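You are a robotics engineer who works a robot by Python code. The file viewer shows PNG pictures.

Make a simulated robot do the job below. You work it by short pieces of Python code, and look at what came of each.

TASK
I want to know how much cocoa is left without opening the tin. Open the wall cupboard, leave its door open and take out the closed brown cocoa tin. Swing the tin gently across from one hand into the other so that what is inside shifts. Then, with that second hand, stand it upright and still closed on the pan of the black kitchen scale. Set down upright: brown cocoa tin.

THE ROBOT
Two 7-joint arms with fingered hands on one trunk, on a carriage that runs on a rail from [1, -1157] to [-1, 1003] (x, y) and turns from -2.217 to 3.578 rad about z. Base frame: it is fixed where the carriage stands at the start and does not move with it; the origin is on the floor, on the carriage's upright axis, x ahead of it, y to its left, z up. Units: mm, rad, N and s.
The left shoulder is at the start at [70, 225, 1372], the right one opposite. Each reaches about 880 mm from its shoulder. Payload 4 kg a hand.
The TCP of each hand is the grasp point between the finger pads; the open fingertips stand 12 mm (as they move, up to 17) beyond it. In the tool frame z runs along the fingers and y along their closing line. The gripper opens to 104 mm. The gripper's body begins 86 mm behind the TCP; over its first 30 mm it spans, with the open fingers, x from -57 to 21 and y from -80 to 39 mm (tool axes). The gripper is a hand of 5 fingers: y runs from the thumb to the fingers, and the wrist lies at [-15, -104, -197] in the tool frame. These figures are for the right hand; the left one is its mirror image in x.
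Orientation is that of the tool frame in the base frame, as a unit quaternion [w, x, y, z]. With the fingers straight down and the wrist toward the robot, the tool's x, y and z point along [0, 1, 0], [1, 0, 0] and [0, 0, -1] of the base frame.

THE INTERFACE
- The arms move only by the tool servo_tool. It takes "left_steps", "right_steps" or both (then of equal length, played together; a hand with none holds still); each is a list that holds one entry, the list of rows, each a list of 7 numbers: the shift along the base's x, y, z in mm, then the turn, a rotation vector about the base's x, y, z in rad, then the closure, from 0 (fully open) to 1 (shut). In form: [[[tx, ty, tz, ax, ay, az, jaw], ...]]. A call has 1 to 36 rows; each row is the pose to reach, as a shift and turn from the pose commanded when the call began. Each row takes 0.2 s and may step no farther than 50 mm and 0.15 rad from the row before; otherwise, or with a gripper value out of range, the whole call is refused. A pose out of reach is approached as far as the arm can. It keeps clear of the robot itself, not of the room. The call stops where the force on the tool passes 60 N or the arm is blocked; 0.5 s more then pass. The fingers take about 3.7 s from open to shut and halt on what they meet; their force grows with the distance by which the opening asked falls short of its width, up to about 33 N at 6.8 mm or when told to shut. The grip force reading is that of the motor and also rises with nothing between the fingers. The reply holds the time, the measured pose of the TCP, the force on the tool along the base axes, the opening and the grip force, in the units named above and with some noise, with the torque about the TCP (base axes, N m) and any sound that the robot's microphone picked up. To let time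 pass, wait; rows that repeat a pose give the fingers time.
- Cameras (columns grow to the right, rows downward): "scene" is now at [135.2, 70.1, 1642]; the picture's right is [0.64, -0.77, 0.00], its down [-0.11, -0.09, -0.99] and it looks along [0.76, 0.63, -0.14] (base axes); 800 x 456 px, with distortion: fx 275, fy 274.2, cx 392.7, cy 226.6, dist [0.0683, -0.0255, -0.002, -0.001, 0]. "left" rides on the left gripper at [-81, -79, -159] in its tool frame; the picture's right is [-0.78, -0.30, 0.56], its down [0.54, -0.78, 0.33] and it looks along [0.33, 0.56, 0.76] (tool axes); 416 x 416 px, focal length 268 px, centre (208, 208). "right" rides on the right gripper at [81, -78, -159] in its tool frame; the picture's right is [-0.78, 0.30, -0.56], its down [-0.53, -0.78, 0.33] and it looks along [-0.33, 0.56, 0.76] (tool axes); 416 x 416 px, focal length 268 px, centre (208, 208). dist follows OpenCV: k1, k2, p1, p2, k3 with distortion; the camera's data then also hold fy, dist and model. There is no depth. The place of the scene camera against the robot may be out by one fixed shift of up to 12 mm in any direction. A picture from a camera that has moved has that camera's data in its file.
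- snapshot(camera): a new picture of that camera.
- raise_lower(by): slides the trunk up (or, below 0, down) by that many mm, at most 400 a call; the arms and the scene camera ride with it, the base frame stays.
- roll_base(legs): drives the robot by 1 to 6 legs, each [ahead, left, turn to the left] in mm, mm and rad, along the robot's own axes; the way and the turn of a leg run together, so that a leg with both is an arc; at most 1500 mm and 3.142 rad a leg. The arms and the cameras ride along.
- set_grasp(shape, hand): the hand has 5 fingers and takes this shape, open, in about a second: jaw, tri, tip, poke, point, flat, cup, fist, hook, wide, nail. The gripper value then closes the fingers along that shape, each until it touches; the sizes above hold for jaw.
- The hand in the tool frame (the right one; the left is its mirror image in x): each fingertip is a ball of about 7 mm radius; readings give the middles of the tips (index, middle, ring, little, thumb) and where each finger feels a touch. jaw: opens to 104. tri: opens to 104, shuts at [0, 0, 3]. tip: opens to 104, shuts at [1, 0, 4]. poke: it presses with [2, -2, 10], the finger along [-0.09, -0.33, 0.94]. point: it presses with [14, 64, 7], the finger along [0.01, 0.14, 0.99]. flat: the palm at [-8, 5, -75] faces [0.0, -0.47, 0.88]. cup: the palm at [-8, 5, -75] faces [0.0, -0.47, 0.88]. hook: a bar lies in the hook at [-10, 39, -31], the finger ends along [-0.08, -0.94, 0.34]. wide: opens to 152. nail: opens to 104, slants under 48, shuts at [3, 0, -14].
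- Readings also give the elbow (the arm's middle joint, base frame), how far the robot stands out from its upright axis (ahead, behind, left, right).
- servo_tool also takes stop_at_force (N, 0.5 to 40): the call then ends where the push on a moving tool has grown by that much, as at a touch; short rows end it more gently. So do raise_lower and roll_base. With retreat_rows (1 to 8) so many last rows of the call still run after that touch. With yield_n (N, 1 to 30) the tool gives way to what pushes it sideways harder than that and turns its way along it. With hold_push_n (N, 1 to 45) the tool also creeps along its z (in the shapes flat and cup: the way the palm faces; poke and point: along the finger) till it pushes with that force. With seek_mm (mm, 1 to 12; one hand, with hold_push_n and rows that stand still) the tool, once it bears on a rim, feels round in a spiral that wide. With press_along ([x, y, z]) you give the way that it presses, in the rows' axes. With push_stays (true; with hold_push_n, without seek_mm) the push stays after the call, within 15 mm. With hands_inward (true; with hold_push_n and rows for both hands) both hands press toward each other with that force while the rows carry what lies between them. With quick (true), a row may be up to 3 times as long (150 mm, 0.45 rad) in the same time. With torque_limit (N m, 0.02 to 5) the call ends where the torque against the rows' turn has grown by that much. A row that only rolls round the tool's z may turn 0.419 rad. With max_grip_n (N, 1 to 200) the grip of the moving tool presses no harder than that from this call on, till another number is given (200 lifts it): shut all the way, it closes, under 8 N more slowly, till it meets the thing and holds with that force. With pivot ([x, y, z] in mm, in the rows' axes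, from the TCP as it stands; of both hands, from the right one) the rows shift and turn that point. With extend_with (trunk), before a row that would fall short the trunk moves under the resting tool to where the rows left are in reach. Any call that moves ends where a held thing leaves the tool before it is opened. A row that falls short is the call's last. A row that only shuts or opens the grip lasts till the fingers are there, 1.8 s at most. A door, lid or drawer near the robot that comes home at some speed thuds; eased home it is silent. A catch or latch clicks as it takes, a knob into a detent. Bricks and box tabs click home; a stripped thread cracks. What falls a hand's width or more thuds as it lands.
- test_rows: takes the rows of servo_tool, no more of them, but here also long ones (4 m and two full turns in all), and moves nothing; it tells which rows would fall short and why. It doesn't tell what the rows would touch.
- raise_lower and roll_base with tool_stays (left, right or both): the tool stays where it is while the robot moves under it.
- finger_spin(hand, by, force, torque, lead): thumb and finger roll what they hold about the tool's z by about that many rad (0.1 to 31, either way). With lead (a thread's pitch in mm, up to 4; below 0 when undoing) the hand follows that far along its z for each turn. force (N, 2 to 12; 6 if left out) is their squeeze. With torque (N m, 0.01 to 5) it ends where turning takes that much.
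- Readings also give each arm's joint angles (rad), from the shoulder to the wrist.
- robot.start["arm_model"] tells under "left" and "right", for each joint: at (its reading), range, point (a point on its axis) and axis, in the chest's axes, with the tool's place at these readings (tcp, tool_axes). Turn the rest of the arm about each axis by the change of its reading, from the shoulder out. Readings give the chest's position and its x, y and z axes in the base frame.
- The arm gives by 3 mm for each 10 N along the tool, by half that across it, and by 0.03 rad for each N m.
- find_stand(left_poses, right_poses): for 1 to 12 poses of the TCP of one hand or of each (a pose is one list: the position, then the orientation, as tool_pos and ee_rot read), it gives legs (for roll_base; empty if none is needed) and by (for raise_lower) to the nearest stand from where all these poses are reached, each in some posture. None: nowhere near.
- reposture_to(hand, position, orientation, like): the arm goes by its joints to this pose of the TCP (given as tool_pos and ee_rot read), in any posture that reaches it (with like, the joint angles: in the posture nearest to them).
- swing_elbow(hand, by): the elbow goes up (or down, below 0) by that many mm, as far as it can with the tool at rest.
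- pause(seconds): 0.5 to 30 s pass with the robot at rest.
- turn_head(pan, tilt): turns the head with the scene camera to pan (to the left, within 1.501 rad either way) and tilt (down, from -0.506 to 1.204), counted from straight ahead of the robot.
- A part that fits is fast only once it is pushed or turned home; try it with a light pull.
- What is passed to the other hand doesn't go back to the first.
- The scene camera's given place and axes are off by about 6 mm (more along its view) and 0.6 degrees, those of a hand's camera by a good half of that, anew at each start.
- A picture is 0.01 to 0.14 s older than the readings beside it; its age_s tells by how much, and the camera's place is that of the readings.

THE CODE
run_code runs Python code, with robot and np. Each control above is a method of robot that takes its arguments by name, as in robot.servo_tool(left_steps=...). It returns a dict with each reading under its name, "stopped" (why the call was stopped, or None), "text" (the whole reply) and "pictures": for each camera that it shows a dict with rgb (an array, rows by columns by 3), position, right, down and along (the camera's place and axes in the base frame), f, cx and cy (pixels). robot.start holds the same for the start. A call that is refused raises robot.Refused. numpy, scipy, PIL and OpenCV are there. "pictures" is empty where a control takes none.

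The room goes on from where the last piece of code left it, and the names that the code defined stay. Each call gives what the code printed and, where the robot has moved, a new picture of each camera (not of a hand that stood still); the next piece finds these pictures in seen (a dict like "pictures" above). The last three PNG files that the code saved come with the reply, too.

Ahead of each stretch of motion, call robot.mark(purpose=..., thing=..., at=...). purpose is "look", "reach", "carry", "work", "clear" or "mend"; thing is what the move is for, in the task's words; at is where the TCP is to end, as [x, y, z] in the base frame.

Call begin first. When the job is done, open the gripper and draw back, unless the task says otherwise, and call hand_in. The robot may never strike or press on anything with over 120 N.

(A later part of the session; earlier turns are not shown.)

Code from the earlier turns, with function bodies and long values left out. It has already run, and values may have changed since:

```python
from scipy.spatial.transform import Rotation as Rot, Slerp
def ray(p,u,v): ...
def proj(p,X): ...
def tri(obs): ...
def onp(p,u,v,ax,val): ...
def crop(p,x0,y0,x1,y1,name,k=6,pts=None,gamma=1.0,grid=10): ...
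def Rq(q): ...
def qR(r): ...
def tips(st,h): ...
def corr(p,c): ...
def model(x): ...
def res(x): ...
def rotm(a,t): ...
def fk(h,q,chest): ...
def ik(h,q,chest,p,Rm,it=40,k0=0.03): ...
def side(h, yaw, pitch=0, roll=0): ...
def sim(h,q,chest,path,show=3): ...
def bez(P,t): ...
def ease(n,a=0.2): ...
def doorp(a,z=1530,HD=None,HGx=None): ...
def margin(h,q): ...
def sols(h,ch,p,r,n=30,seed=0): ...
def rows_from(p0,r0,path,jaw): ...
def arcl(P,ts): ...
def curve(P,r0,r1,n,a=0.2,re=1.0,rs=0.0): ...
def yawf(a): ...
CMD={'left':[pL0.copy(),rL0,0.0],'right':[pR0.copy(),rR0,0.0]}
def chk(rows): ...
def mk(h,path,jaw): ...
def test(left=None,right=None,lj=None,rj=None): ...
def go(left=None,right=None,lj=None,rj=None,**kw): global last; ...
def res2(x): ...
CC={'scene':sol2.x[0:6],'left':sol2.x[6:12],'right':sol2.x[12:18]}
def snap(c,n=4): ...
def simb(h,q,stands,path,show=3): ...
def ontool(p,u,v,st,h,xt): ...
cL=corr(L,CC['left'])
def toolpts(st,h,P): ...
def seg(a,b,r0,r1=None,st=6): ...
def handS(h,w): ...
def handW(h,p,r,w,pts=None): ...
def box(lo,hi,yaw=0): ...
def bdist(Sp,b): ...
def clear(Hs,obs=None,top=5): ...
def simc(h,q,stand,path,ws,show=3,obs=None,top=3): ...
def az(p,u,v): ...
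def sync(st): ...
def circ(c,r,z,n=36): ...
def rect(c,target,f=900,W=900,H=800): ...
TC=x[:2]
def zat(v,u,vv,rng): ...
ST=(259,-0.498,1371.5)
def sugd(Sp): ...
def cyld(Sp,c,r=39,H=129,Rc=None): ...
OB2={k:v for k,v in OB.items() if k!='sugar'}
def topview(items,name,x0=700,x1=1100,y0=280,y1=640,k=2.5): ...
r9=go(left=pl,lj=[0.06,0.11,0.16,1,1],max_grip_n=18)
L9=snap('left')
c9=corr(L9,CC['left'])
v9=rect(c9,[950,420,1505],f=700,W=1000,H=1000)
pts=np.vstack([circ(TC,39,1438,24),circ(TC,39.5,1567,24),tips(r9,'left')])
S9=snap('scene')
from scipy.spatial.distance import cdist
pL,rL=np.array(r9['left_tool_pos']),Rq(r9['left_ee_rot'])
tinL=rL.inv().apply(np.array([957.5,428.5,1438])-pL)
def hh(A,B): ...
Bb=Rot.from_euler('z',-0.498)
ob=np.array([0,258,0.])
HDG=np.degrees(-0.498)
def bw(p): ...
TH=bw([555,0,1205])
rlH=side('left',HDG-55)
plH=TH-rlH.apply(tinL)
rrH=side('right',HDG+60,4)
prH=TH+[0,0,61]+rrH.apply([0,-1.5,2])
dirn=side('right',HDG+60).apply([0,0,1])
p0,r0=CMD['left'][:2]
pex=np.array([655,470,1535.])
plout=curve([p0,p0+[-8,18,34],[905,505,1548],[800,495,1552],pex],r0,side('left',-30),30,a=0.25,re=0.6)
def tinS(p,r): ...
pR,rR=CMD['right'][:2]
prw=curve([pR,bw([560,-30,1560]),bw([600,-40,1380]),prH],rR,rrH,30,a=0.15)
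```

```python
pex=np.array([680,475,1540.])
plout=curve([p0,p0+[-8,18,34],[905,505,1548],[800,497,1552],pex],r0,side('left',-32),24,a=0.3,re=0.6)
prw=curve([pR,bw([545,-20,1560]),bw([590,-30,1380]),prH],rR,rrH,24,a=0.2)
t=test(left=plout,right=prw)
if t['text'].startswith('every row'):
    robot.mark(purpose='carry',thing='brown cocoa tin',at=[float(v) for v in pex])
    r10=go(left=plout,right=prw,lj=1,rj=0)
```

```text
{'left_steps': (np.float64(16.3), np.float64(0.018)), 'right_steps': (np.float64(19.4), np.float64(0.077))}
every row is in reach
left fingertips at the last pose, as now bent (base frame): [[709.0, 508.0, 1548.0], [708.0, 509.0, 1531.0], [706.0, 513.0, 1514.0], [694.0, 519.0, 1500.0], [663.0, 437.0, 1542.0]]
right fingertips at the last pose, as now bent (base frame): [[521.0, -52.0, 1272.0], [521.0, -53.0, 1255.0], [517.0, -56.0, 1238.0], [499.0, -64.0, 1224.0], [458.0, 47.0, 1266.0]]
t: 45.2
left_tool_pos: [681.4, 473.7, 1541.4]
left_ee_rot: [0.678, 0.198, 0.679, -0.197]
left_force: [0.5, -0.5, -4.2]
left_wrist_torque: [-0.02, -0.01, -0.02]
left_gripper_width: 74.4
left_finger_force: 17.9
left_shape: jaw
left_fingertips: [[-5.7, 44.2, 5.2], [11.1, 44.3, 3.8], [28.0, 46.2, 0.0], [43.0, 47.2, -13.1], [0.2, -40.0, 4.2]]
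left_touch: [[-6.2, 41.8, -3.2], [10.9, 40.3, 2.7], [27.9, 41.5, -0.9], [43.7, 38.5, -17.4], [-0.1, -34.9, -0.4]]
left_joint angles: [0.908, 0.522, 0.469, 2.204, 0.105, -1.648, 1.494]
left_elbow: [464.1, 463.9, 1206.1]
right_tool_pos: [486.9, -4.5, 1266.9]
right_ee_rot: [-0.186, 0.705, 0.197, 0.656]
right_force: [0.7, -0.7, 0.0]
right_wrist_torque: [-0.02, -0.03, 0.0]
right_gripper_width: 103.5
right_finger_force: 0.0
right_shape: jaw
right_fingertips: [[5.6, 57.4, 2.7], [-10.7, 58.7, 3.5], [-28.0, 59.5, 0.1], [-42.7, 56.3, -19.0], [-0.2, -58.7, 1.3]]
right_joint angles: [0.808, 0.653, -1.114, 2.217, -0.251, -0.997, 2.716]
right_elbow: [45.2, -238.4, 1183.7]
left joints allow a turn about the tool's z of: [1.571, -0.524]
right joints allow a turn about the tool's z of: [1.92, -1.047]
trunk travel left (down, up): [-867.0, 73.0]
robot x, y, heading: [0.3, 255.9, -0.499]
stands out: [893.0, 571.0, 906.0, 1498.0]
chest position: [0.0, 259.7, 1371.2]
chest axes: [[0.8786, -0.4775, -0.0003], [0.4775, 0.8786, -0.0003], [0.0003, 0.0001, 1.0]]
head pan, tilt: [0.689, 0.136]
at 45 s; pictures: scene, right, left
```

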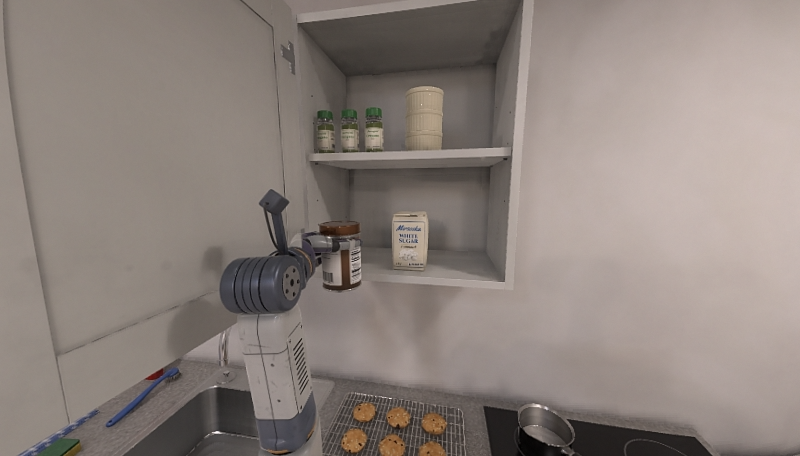

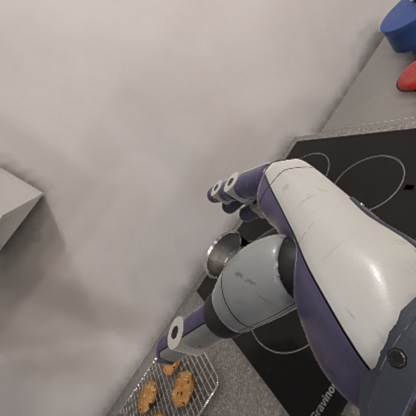

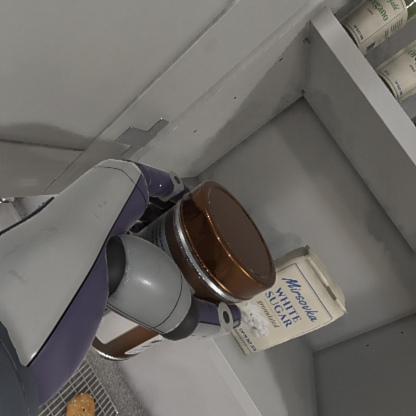

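```python
S10=snap('scene');c10=corr(S10,CC['scene']);L10=snap('left');cl=corr(L10,CC['left'])
pL,rL=np.array(r10['left_tool_pos']),Rq(r10['left_ee_rot']);tb=pL+rL.apply(tinL)
pts=np.vstack([circ(tb,39,tb[2],24),circ(tb,39.5,tb[2]+129,24)])
crop(S10,295,210,385,300,'a.png',10,gamma=0.7,pts=proj(c10,pts))
v=rect(cl,tb+[0,0,65],f=700,W=800,H=1000);crop(v,0,0,800,1000,'b.png',1,gamma=0.6,pts=proj(v,pts),grid=50)
sync(r10)
# aim the tin at where the right hand really stands
pRm,rRm=CMD['right'][:2];TH=pRm-np.array([0,0,61])-rRm.apply([0,-1.5,2]);plH=TH-rlH.apply(tinL)
p0=CMD['left'][0];n=26
tt=(np.arange(n)+0.5)/n;vv=np.sin(np.pi*tt**0.9)**1.1;ts=np.cumsum(vv)/vv.sum()
X,ln=arcl([p0,[675,470,1380],[700,230,1265],plH+dirn*150,plH],ts);print(ln)
def sm(x):x=np.clip(x,0,1);return x*x*(3-2*x)
roll=np.interp(np.arange(1,n+1),[0,1,2,6,7,8,9,10,11,16,17,18,26],[0,4,11,43,50,54,54,50,43,6,2,0,0])
sw=[(x,side('left',-32+(HDG-55+32)*sm((i+1-5)/17),0,ro)) for i,(x,ro) in enumerate(zip(X,roll))]
HR=handW('right',pRm,rRm,104);allR=np.vstack(list(HR.values()))
for (p,r),ro in list(zip(sw,roll))[14:]:
    print(p.round(),ro.round(),round(np.linalg.norm(p-plH)),hh(handW('left',p,r,78),HR),round(cyld(allR,p+r.apply(tinL),Rc=r*side('left',0).inv()),1))
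simc('left',r10['left_joint angles'],ST,sw,78,2,top=2);t=test(left=sw)
```

```text
656.5916390372217
[ 627.  162. 1302.] 13.0 223 (146.7, 'thumb', 'thumb') 162.6
[ 611.  129. 1298.] 6.0 187 (115.7, 'thumb', 'thumb') 131.6
[ 594.  100. 1296.] 2.0 154 (88.1, 'thumb', 'thumb') 101.9
[ 575.   74. 1296.] 0.0 123 (64.2, 'thumb', 'thumb') 75.6
[ 557.   52. 1296.] 0.0 94 (43.6, 'thumb', 'thumb') 54.0
[ 539.   34. 1297.] 0.0 69 (28.1, 'thumb', 'thumb') 37.0
[ 523.   20. 1297.] 0.0 48 (19.9, 'thumb', 'thumb') 25.0
[ 509.    9. 1298.] 0.0 30 (15.9, 'thumb', 'thumb') 17.7
[ 498.    1. 1298.] 0.0 17 (13.7, 'thumb', 'thumb') 11.2
[ 490.   -5. 1298.] 0.0 7 (12.5, 'thumb', 'thumb') 7.2
[ 486.   -7. 1298.] 0.0 2 (10.7, 'thumb', 'thumb') 5.2
[ 484.   -8. 1298.] 0.0 0 (9.8, 'thumb', 'thumb') 4.7
0 [ 681.  474. 1539.] [ 0.86  0.53  0.48  2.21  0.11 -1.58  1.46] 0.0 el [ 457.  470. 1196.] [(52.0, 'palm', 'door'), (55.4, 'fingers', 'door')]
2 [ 681.  471. 1517.] [ 0.65  0.52  0.56  2.26  0.19 -1.3   1.31] 0.0 el [ 420.  491. 1151.] [(45.8, 'palm', 'door'), (51.3, 'fingers', 'door')]
4 [ 680.  458. 1478.] [ 0.39  0.48  0.61  2.27  0.24 -0.93  1.13] 0.0 el [ 362.  510. 1105.] [(51.6, 'palm', 'door'), (55.3, 'wrist', 'door')]
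6 [ 680.  426. 1429.] [ 0.16  0.46  0.58  2.24  0.28 -0.53  0.97] 0.0 el [ 304.  534. 1079.] [(73.6, 'fingers', 'floor'), (77.7, 'palm', 'door')]
8 [ 677.  374. 1382.] [ 0.08  0.41  0.47  2.2   0.27 -0.32  0.91] 0.0 el [ 274.  530. 1066.] [(74.3, 'fingers', 'floor'), (121.8, 'fingers', 'sugar')]
10 [ 669.  308. 1344.] [ 0.11  0.24  0.35  2.2   0.26 -0.37  0.94] 0.0 el [ 258.  475. 1047.] [(94.9, 'fingers', 'floor'), (142.6, 'fingers', 'sugar')]
12 [ 653.  234. 1317.] [ 0.15  0.06  0.24  2.21  0.24 -0.52  1.02] 0.0 el [ 242.  413. 1039.] [(120.7, 'fingers', 'floor'), (147.2, 'upper', 'door')]
14 [ 627.  162. 1302.] [ 0.19 -0.09  0.14  2.22  0.2  -0.71  1.14] 0.0 el [ 230.  360. 1042.] [(147.2, 'upper', 'door'), (150.7, 'fingers', 'floor')]
16 [ 594.  100. 1296.] [ 0.22 -0.17  0.03  2.23  0.16 -0.88  1.27] 0.0 el [ 223.  329. 1049.] [(147.2, 'upper', 'door'), (183.1, 'fingers', 'floor')]
18 [ 557.   52. 1296.] [ 0.22 -0.17 -0.09  2.22  0.14 -0.9   1.34] 0.0 el [ 221.  327. 1049.] [(147.2, 'upper', 'door'), (208.9, 'upper', 'handle')]
20 [ 523.   20. 1297.] [ 0.2  -0.17 -0.21  2.22  0.08 -0.9   1.4 ] 0.0 el [ 216.  328. 1048.] [(147.2, 'upper', 'door'), (208.9, 'upper', 'handle')]
22 [ 498.    1. 1298.] [ 0.18 -0.19 -0.3   2.24 -0.02 -0.89  1.46] 0.0 el [ 205.  324. 1048.] [(147.2, 'upper', 'door'), (208.9, 'upper', 'handle')]
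24 [ 486.   -7. 1298.] [ 0.18 -0.18 -0.36  2.24 -0.09 -0.89  1.52] 0.0 el [ 204.  327. 1047.] [(147.2, 'upper', 'door'), (208.9, 'upper', 'handle')]
25 [ 484.   -8. 1298.] [ 0.18 -0.17 -0.37  2.24 -0.1  -0.89  1.55] 0.0 el [ 208.  330. 1046.] [(147.2, 'upper', 'door'), (208.9, 'upper', 'handle')]
{'left_steps': (np.float64(40.1), np.float64(0.152))}
every row is in reach
left fingertips at the last pose, as now bent (base frame): [[528.0, -9.0, 1305.0], [529.0, -8.0, 1288.0], [529.0, -4.0, 1271.0], [529.0, 10.0, 1256.0], [444.0, -18.0, 1299.0]]
at 45 s; pictures: scene, a.png, b.png
```

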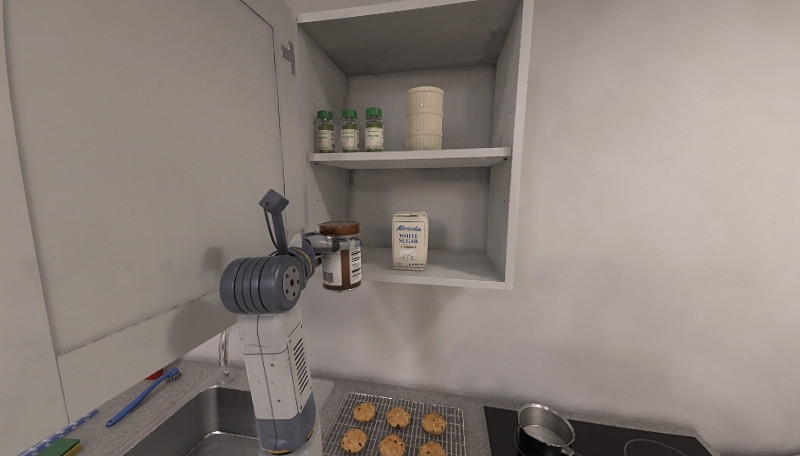

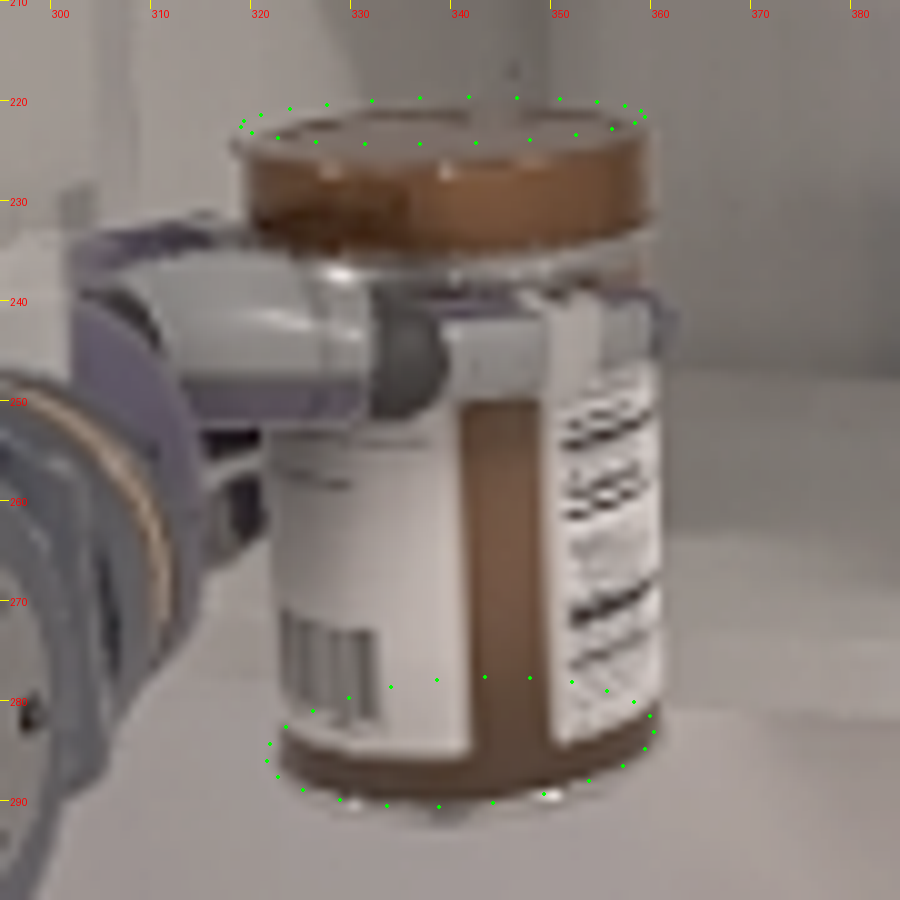

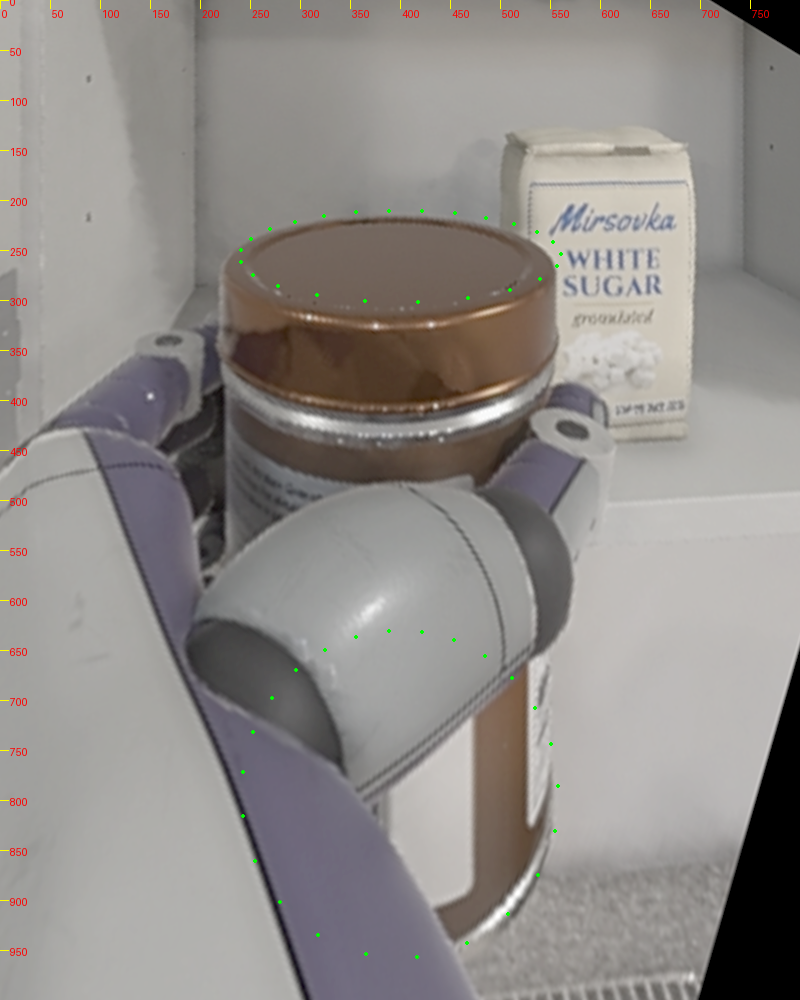

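```python
tinL=np.array([93.5,2.3,-2.5])
for yy in (-1.5,0,1.5):
    T_=pRm-np.array([0,0,61])+rRm.apply([0,yy,0.5]);print(yy,cyld(HR['thumb'],T_),cyld(HR['fingers'],T_))
TH=pRm-np.array([0,0,61])+rRm.apply([0,0,0.5]);plH=TH-rlH.apply(tinL)
X,ln=arcl([p0,[675,470,1380],[700,225,1265],plH+dirn*160,plH],ts)
roll=np.interp(np.arange(1,n+1),[0,1,2,7,8,9,10,11,16,17,18,19,26],[0,4,11,49,53,54,51,45,10,4.5,1.5,0,0])
sw=[(x,side('left',-32+(HDG-55+32)*sm((i+1-5)/18),0,ro)) for i,(x,ro) in enumerate(zip(X,roll))]
t=test(left=sw)
if t['text'].startswith('every row') and chk(mk('left',sw,1))[1]<0.15:
    robot.mark(purpose='look',thing='brown cocoa tin',at=[float(v) for v in p0])
    robot.turn_head(pan=0.15,tilt=0.72)
    robot.mark(purpose='work',thing='brown cocoa tin',at=[float(v) for v in plH])
    r11=go(left=sw,lj=1,max_grip_n=24)
```

```text
-1.5 7.982153299205386 8.298641851777084
0 9.391057393744703 6.882826533647524
1.5 10.804467387983522 5.4716888913930575
{'left_steps': (np.float64(40.1), np.float64(0.143))}
every row is in reach
left fingertips at the last pose, as now bent (base frame): [[529.0, -8.0, 1306.0], [530.0, -7.0, 1289.0], [530.0, -3.0, 1272.0], [530.0, 11.0, 1257.0], [445.0, -17.0, 1300.0]]
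t: 52.2
left_tool_pos: [484.8, -8.1, 1300.1]
left_ee_rot: [0.528, 0.469, 0.529, -0.47]
left_force: [-0.5, 0.2, -4.2]
left_wrist_torque: [-0.01, 0.03, 0.0]
left_gripper_width: 66.2
left_finger_force: 24.3
left_shape: jaw
left_fingertips: [[-5.7, 44.0, 3.6], [10.9, 43.4, 2.6], [27.3, 44.9, 0.0], [43.0, 47.2, -13.1], [0.5, -39.6, 3.3]]
left_touch: [[-6.3, 40.3, -1.9], [11.4, 38.7, 1.8], [28.3, 40.8, -0.8], -, [0.5, -35.3, -0.7]]
left_joint angles: [0.4, 0.23, -0.637, 2.241, -0.264, -0.99, 2.143]
left_elbow: [331.2, 414.6, 1072.1]
right_tool_pos: [487.1, -4.4, 1266.6]
right_ee_rot: [-0.186, 0.705, 0.197, 0.656]
right_force: [0.4, -0.3, -0.1]
right_wrist_torque: [0.03, 0.0, 0.0]
right_gripper_width: 103.5
right_finger_force: 0.0
right_shape: jaw
right_fingertips: [[5.6, 57.4, 2.7], [-10.7, 58.7, 3.5], [-28.0, 59.5, 0.1], [-42.7, 56.3, -19.0], [-0.2, -58.7, 1.3]]
right_joint angles: [0.806, 0.653, -1.115, 2.217, -0.251, -0.995, 2.716]
right_elbow: [45.2, -238.4, 1183.7]
left joints allow a turn about the tool's z of: [5.585, -1.222]
trunk travel left (down, up): [-867.0, 73.0]
robot x, y, heading: [0.3, 256.0, -0.499]
stands out: [893.0, 571.0, 906.0, 1498.0]
chest position: [0.1, 260.0, 1372.7]
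chest axes: [[0.8786, -0.4775, -0.0004], [0.4775, 0.8786, -0.0002], [0.0004, 0.0, 1.0]]
head pan, tilt: [0.148, 0.723]
at 52 s; pictures: scene, left
```

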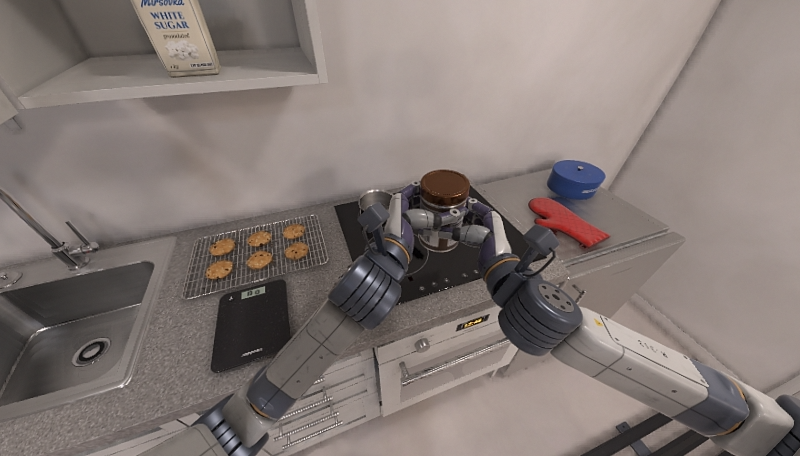

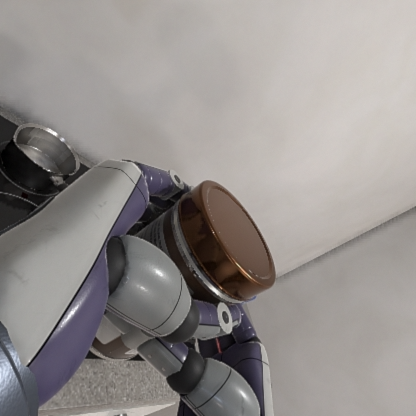

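```python
def views(st,tb,Rc=None,names=('a.png','b.png','c.png'),fs=700):
    out={}
    base=np.vstack([circ([0,0],39,0,24),circ([0,0],39.5,128,24)]);pts=(base if Rc is None else Rc.apply(base))+tb
    for c,nm in zip(('scene','right','left'),names):
        p=corr(snap(c),CC[c]);out[c]=p
        if c=='scene':
            u,v=proj(p,tb+[0,0,65])[0].astype(int);crop(p,u-70,v-55,u+70,v+55,nm,8,gamma=0.7,pts=proj(p,pts))
        else:
            v=rect(p,tb+[0,0,65],f=fs,W=900,H=1000);out[c+'_r']=v;crop(v,0,0,900,1000,nm,1,gamma=0.65,pts=proj(v,pts),grid=50)
    return out
pL,rL=np.array(r11['left_tool_pos']),Rq(r11['left_ee_rot']);tb=pL+rL.apply(tinL);print(tb,TH)
V11=views(r11,tb)
```

```text
[ 486.603   -5.357 1206.596] [ 487.326   -4.24  1205.865]
at 52 s; pictures: a.png, b.png, c.png
```

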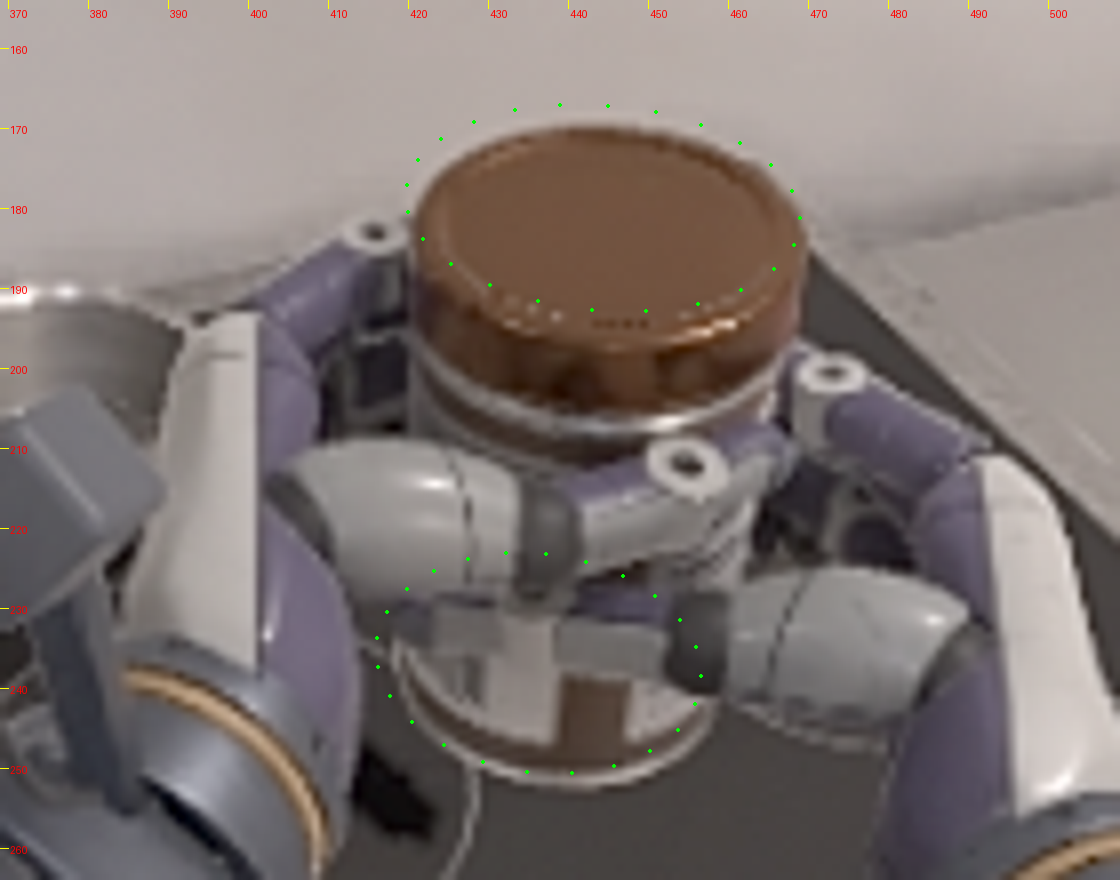

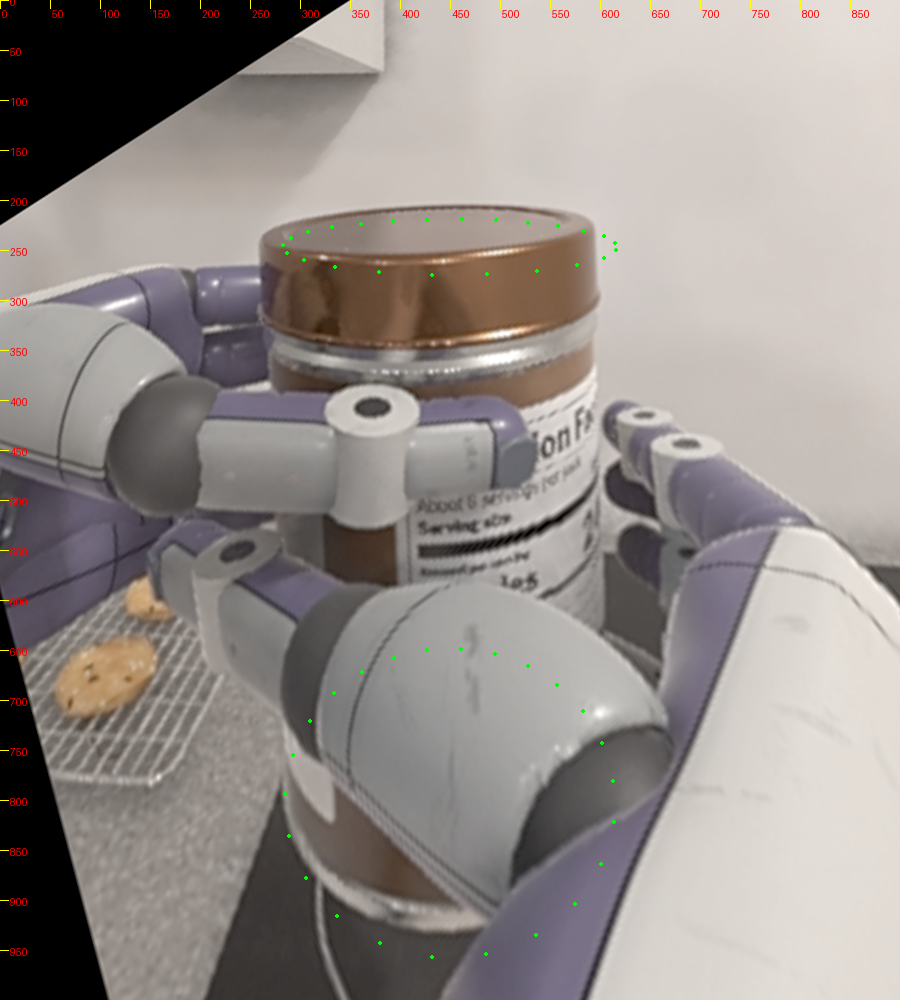

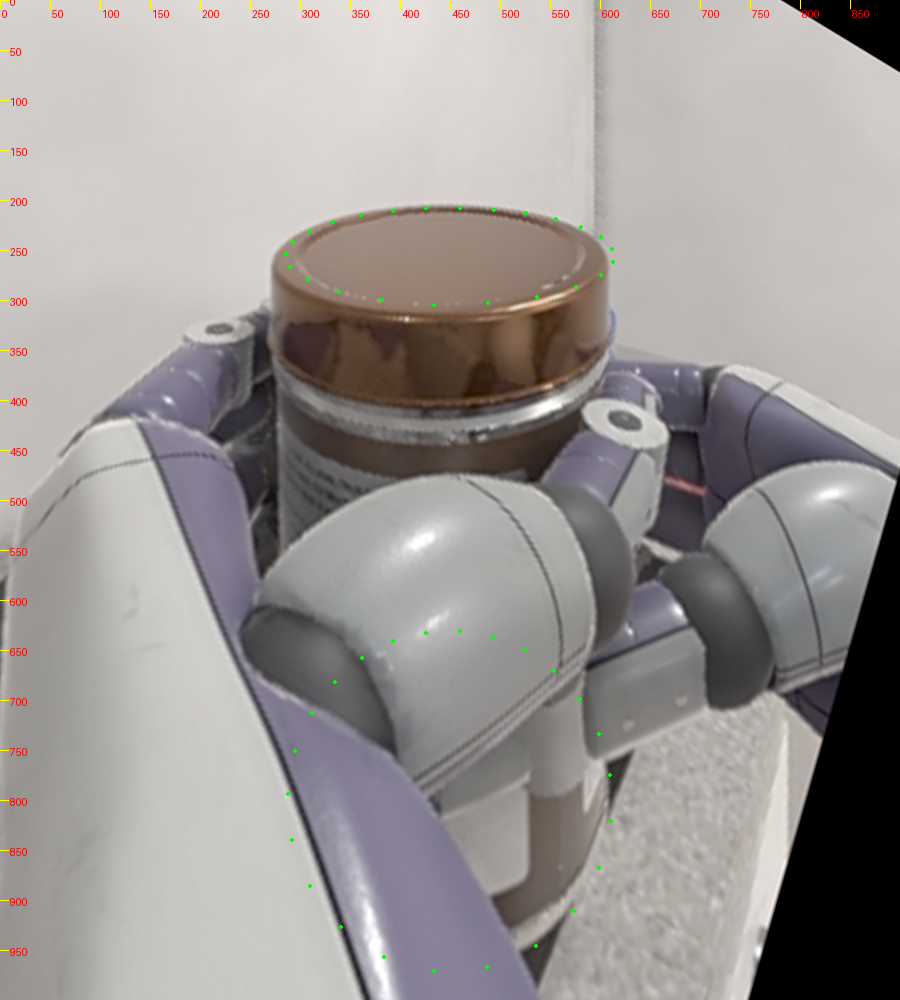

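```python
p0,r0=CMD['right'][:2]
p1=p0+[0,0,2.5]+r0.apply([0,-3,1]);r1_=r0*Rot.from_euler('z',-1.8,degrees=True)
pl=curve([p0,p1],r0,r1_,3,a=0.4);pl+=[pl[-1]]*3
robot.mark(purpose='reach',thing='brown cocoa tin',at=[float(v) for v in p1])
r12=go(right=pl,rj=[0.05,0.1,0.15,1,1,1],max_grip_n=22)
```

```text
t: 55.0
left_tool_pos: [484.7, -8.8, 1300.0]
left_ee_rot: [0.529, 0.468, 0.53, -0.47]
left_force: [0.7, -3.2, -2.4]
left_mean force: [0.66, -2.46, -2.9]
left_wrist_torque: [0.02, 0.01, 0.06]
left_gripper_width: 68.5
left_finger_force: 23.8
left_shape: jaw
left_fingertips: [[-5.0, 44.7, 4.3], [10.9, 43.4, 2.6], [27.3, 44.9, 0.0], [43.0, 47.2, -13.1], [0.0, -38.6, 3.4]]
left_touch: [[-6.4, 39.6, -2.7], [11.4, 38.7, 2.2], [28.3, 39.8, -1.4], -, [0.0, -35.0, -0.4]]
left_joint angles: [0.403, 0.225, -0.637, 2.241, -0.262, -0.995, 2.14]
left_elbow: [329.1, 411.8, 1068.6]
right_tool_pos: [485.4, -1.2, 1268.0]
right_ee_rot: [-0.176, 0.7, 0.209, 0.659]
right_force: [-0.8, 2.6, 0.7]
right_mean force: [-0.69, 2.35, 0.02]
right_wrist_torque: [-0.11, -0.04, -0.06]
right_gripper_width: 74.1
right_finger_force: 22.6
right_shape: jaw
right_fingertips: [[5.8, 45.6, 6.3], [-10.4, 43.6, 3.8], [-28.5, 44.4, 1.2], [-43.2, 43.6, -13.1], [0.8, -41.8, 2.3]]
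right_touch: [[5.1, 40.8, -3.9], [-11.3, 40.2, 2.6], [-28.4, 39.8, -0.4], -, [0.4, -36.5, 2.9]]
right_joint angles: [0.731, 0.616, -1.04, 2.222, -0.269, -0.979, 2.623]
right_elbow: [40.9, -228.7, 1165.3]
right joints allow a turn about the tool's z of: [1.92, -1.047]
trunk travel left (down, up): [-867.0, 73.0]
robot x, y, heading: [0.3, 255.9, -0.499]
stands out: [893.0, 571.0, 906.0, 1498.0]
chest position: [0.3, 260.5, 1371.4]
chest axes: [[0.8786, -0.4775, -0.0004], [0.4775, 0.8786, 0.0], [0.0004, -0.0002, 1.0]]
head pan, tilt: [0.148, 0.723]
at 55 s; pictures: scene, right
```

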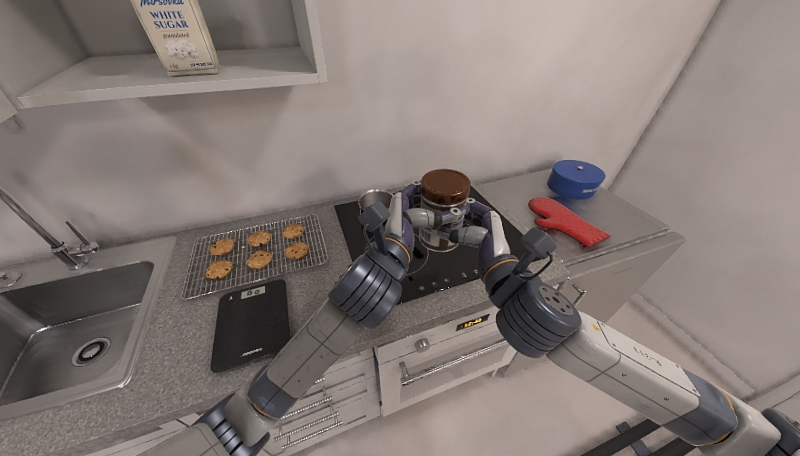

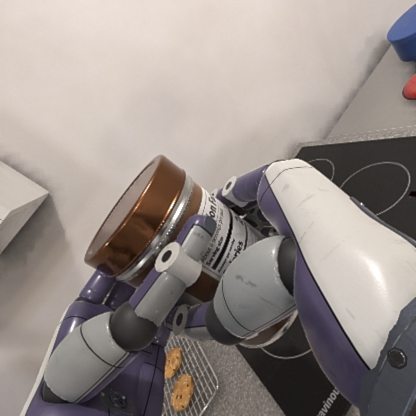

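```python
sync(r12);p0,r0=CMD['left'][:2];pRm,rRm=CMD['right'][:2]
HR=handW('right',pRm,rRm,76);tb=p0+r0.apply(tinL)
pk=bw([530,300,1245]);rk=side('left',HDG-25)
pa=p0+[0,0,0]
plb=curve([pa,pa+r0.apply([-22,0,-90]),bw([470,170,1310]),pk],r0,rk,16,a=0.35,rs=0.25)
for p,r in plb[:8]:
    Hs=handW('left',p,r,98);print(p.round(),hh(Hs,HR),round(cyld(np.vstack(list(Hs.values())),tb,40),1))
simc('left',r12['left_joint angles'],ST,plb,98,5,top=1);t=test(left=plb)
if t['text'].startswith('every row'):
    robot.mark(purpose='clear',thing='brown cocoa tin',at=[float(v) for v in pk])
    r13=go(left=[(p0,r0)]+plb,lj=0.04)
```

```text
[ 484.   -5. 1301.] (9.7, 'thumb', 'thumb') 2.7
[ 483.    6. 1303.] (12.1, 'thumb', 'thumb') 6.8
[ 482.   24. 1306.] (17.0, 'thumb', 'thumb') 14.4
[ 482.   46. 1309.] (28.3, 'thumb', 'thumb') 25.9
[ 485.   73. 1310.] (41.6, 'thumb', 'thumb') 42.4
[ 490.  100. 1309.] (55.9, 'thumb', 'thumb') 59.2
[ 498.  126. 1306.] (69.9, 'thumb', 'thumb') 76.9
[ 508.  151. 1301.] (85.9, 'thumb', 'thumb') 94.9
0 [ 484.   -5. 1301.] [ 0.39  0.22 -0.62  2.25 -0.25 -1.    2.12] 0.0 el [ 324.  411. 1068.] [(147.2, 'upper', 'door')]
5 [ 490.  100. 1309.] [ 0.2   0.39 -0.38  2.5  -0.09 -1.01  2.05] 0.0 el [ 297.  491. 1063.] [(146.0, 'upper', 'door')]
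6 [ 498.  126. 1306.] [ 0.13  0.4  -0.31  2.51 -0.1  -1.01  2.05] 9.5 el [ 282.  507. 1061.] [(145.7, 'upper', 'door')]
7 [ 508.  151. 1301.] [ 0.06  0.41 -0.24  2.51 -0.11 -0.98  2.05] 19.3 el [ 266.  521. 1060.] [(145.5, 'upper', 'door')]
8 [ 521.  175. 1294.] [-0.    0.42 -0.16  2.51 -0.12 -0.95  2.05] 20.7 el [ 249.  532. 1059.] [(145.4, 'upper', 'door')]
9 [ 536.  197. 1286.] [-0.06  0.41 -0.09  2.51 -0.12 -0.91  2.05] 14.3 el [ 234.  539. 1058.] [(145.4, 'upper', 'door')]
10 [ 553.  217. 1277.] [-0.1   0.39 -0.03  2.51 -0.13 -0.87  2.05] 1.0 el [ 221.  542. 1056.] [(145.7, 'upper', 'door')]
15 [ 609.  268. 1245.] [-0.13  0.27  0.12  2.38 -0.17 -0.75  1.98] 0.0 el [ 194.  517. 1045.] [(147.2, 'upper', 'door')]
{'left_steps': (np.float64(27.7), np.float64(0.057))}
left hand would fall short: row 7, 8, 9, 10, 11 (row 7: joint 4 at its end (1 is at the shoulder); short by 16.0 mm and 0.035 rad; another posture of the arm reaches the last pose; with extend_with the robot looks for a place from which the rows are in reach)
left fingertips at the last pose, as now bent (base frame): [[647.0, 292.0, 1250.0], [646.0, 293.0, 1234.0], [645.0, 296.0, 1217.0], [639.0, 308.0, 1202.0], [580.0, 243.0, 1245.0]]
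at 55 s; pictures: scene
```

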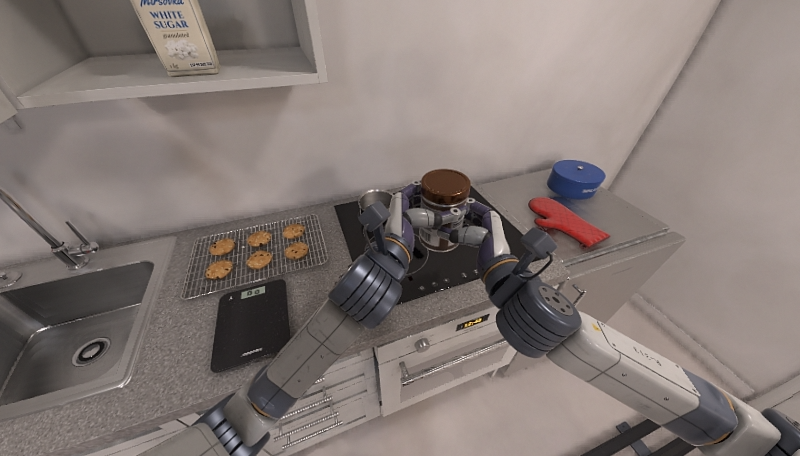

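```python
pk=bw([530,310,1245]);rk=side('left',HDG-38)
plb=curve([pa,pa+r0.apply([-18,0,-75]),bw([510,150,1305]),pk],r0,rk,16,a=0.35,rs=0.3)
for p,r in plb[:6]:
    Hs=handW('left',p,r,100);print(p.round(),hh(Hs,HR),round(cyld(np.vstack(list(Hs.values())),tb,40),1))
t=test(left=plb)
if t['text'].startswith('every row'):
    robot.mark(purpose='clear',thing='brown cocoa tin',at=[float(v) for v in pk])
    r13=go(left=[(p0,r0)]+plb,lj=0.02)
```

```text
[ 484.   -5. 1301.] (9.5, 'thumb', 'thumb') 3.3
[ 484.    6. 1303.] (11.8, 'thumb', 'thumb') 7.8
[ 484.   24. 1306.] (16.6, 'thumb', 'thumb') 14.5
[ 487.   46. 1307.] (25.9, 'thumb', 'thumb') 22.6
[ 494.   72. 1307.] (36.4, 'thumb', 'thumb') 36.4
[ 504.   97. 1304.] (48.9, 'thumb', 'thumb') 53.6
{'left_steps': (np.float64(27.6), np.float64(0.034))}
every row is in reach
left fingertips at the last pose, as now bent (base frame): [[656.0, 292.0, 1250.0], [655.0, 293.0, 1234.0], [655.0, 296.0, 1217.0], [652.0, 310.0, 1202.0], [579.0, 259.0, 1245.0]]
t: 59.6
left_tool_pos: [614.5, 277.8, 1244.3]
left_ee_rot: [0.591, 0.39, 0.591, -0.387]
left_force: [-0.1, -0.4, -1.1]
left_wrist_torque: [0.04, -0.01, 0.01]
left_gripper_width: 98.1
left_finger_force: 0.0
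left_shape: jaw
left_fingertips: [[-5.9, 55.5, 3.7], [10.3, 58.5, 3.3], [27.3, 58.5, 0.0], [43.7, 56.8, -19.0], [-0.2, -59.2, 1.4]]
left_joint angles: [-0.253, 0.735, 0.147, 2.304, -0.021, -0.532, 2.33]
left_elbow: [240.1, 648.8, 1124.9]
right_tool_pos: [486.6, -2.9, 1269.3]
right_ee_rot: [-0.177, 0.7, 0.209, 0.66]
right_force: [1.3, -0.1, 0.3]
right_wrist_torque: [-0.02, 0.0, -0.01]
right_gripper_width: 73.8
right_finger_force: 22.5
right_shape: jaw
right_fingertips: [[5.8, 45.8, 6.1], [-11.6, 44.5, 4.3], [-28.1, 45.1, 0.4], [-43.1, 44.7, -13.3], [0.1, -40.0, 2.9]]
right_touch: [[5.9, 41.0, -2.9], [-10.8, 39.9, 3.2], [-27.9, 40.7, -0.1], -, [0.3, -36.4, 2.8]]
right_joint angles: [0.731, 0.618, -1.038, 2.218, -0.265, -0.974, 2.627]
right_elbow: [44.1, -227.6, 1164.6]
left joints allow a turn about the tool's z of: [6.283, -2.967]
trunk travel left (down, up): [-867.0, 73.0]
robot x, y, heading: [0.3, 255.9, -0.499]
stands out: [893.0, 572.0, 906.0, 1498.0]
chest position: [0.9, 259.8, 1371.4]
chest axes: [[0.8786, -0.4775, -0.0003], [0.4775, 0.8786, 0.0], [0.0003, -0.0002, 1.0]]
head pan, tilt: [0.148, 0.723]
at 60 s; pictures: scene, left
```

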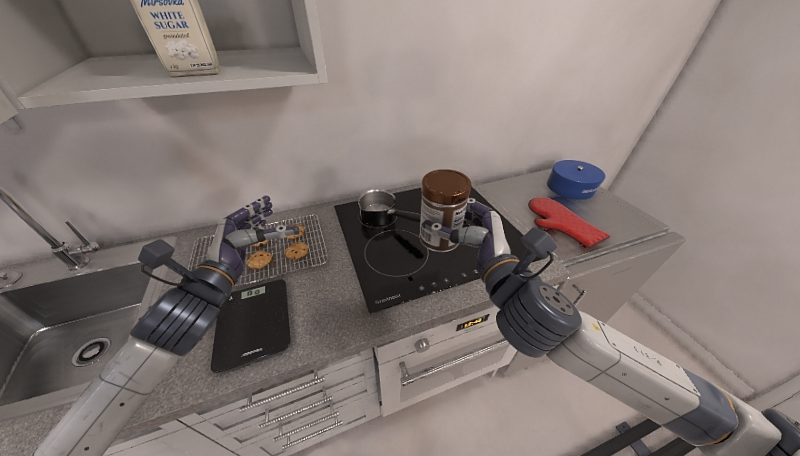

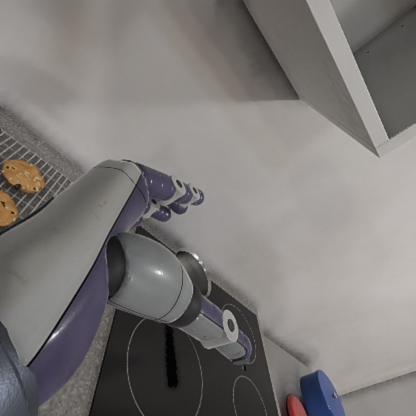

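```python
pRm,rRm=np.array(r13['right_tool_pos']),Rq(r13['right_ee_rot'])
tb=pRm-[0,0,60]
V13=views(r13,tb,names=('a.png','b.png'))
c13=V13['scene']
sc=[onp(cL,*uv,2,931) for uv in [(265.5,223.5),(304.5,199.5),(338.5,251.5),(292,275),(312,258)]];print(np.array(sc))
crop(c13,190,265,320,385,'c.png',8,gamma=0.55,pts=proj(c13,np.array(sc+[[605,423,931]])))
```

```text
[[736.071 506.955 931.   ]
 [737.171 340.263 931.   ]
 [520.144 340.009 931.   ]
 [520.946 506.434 931.   ]
 [540.308 421.137 931.   ]]
at 60 s; pictures: a.png, b.png, c.png
```

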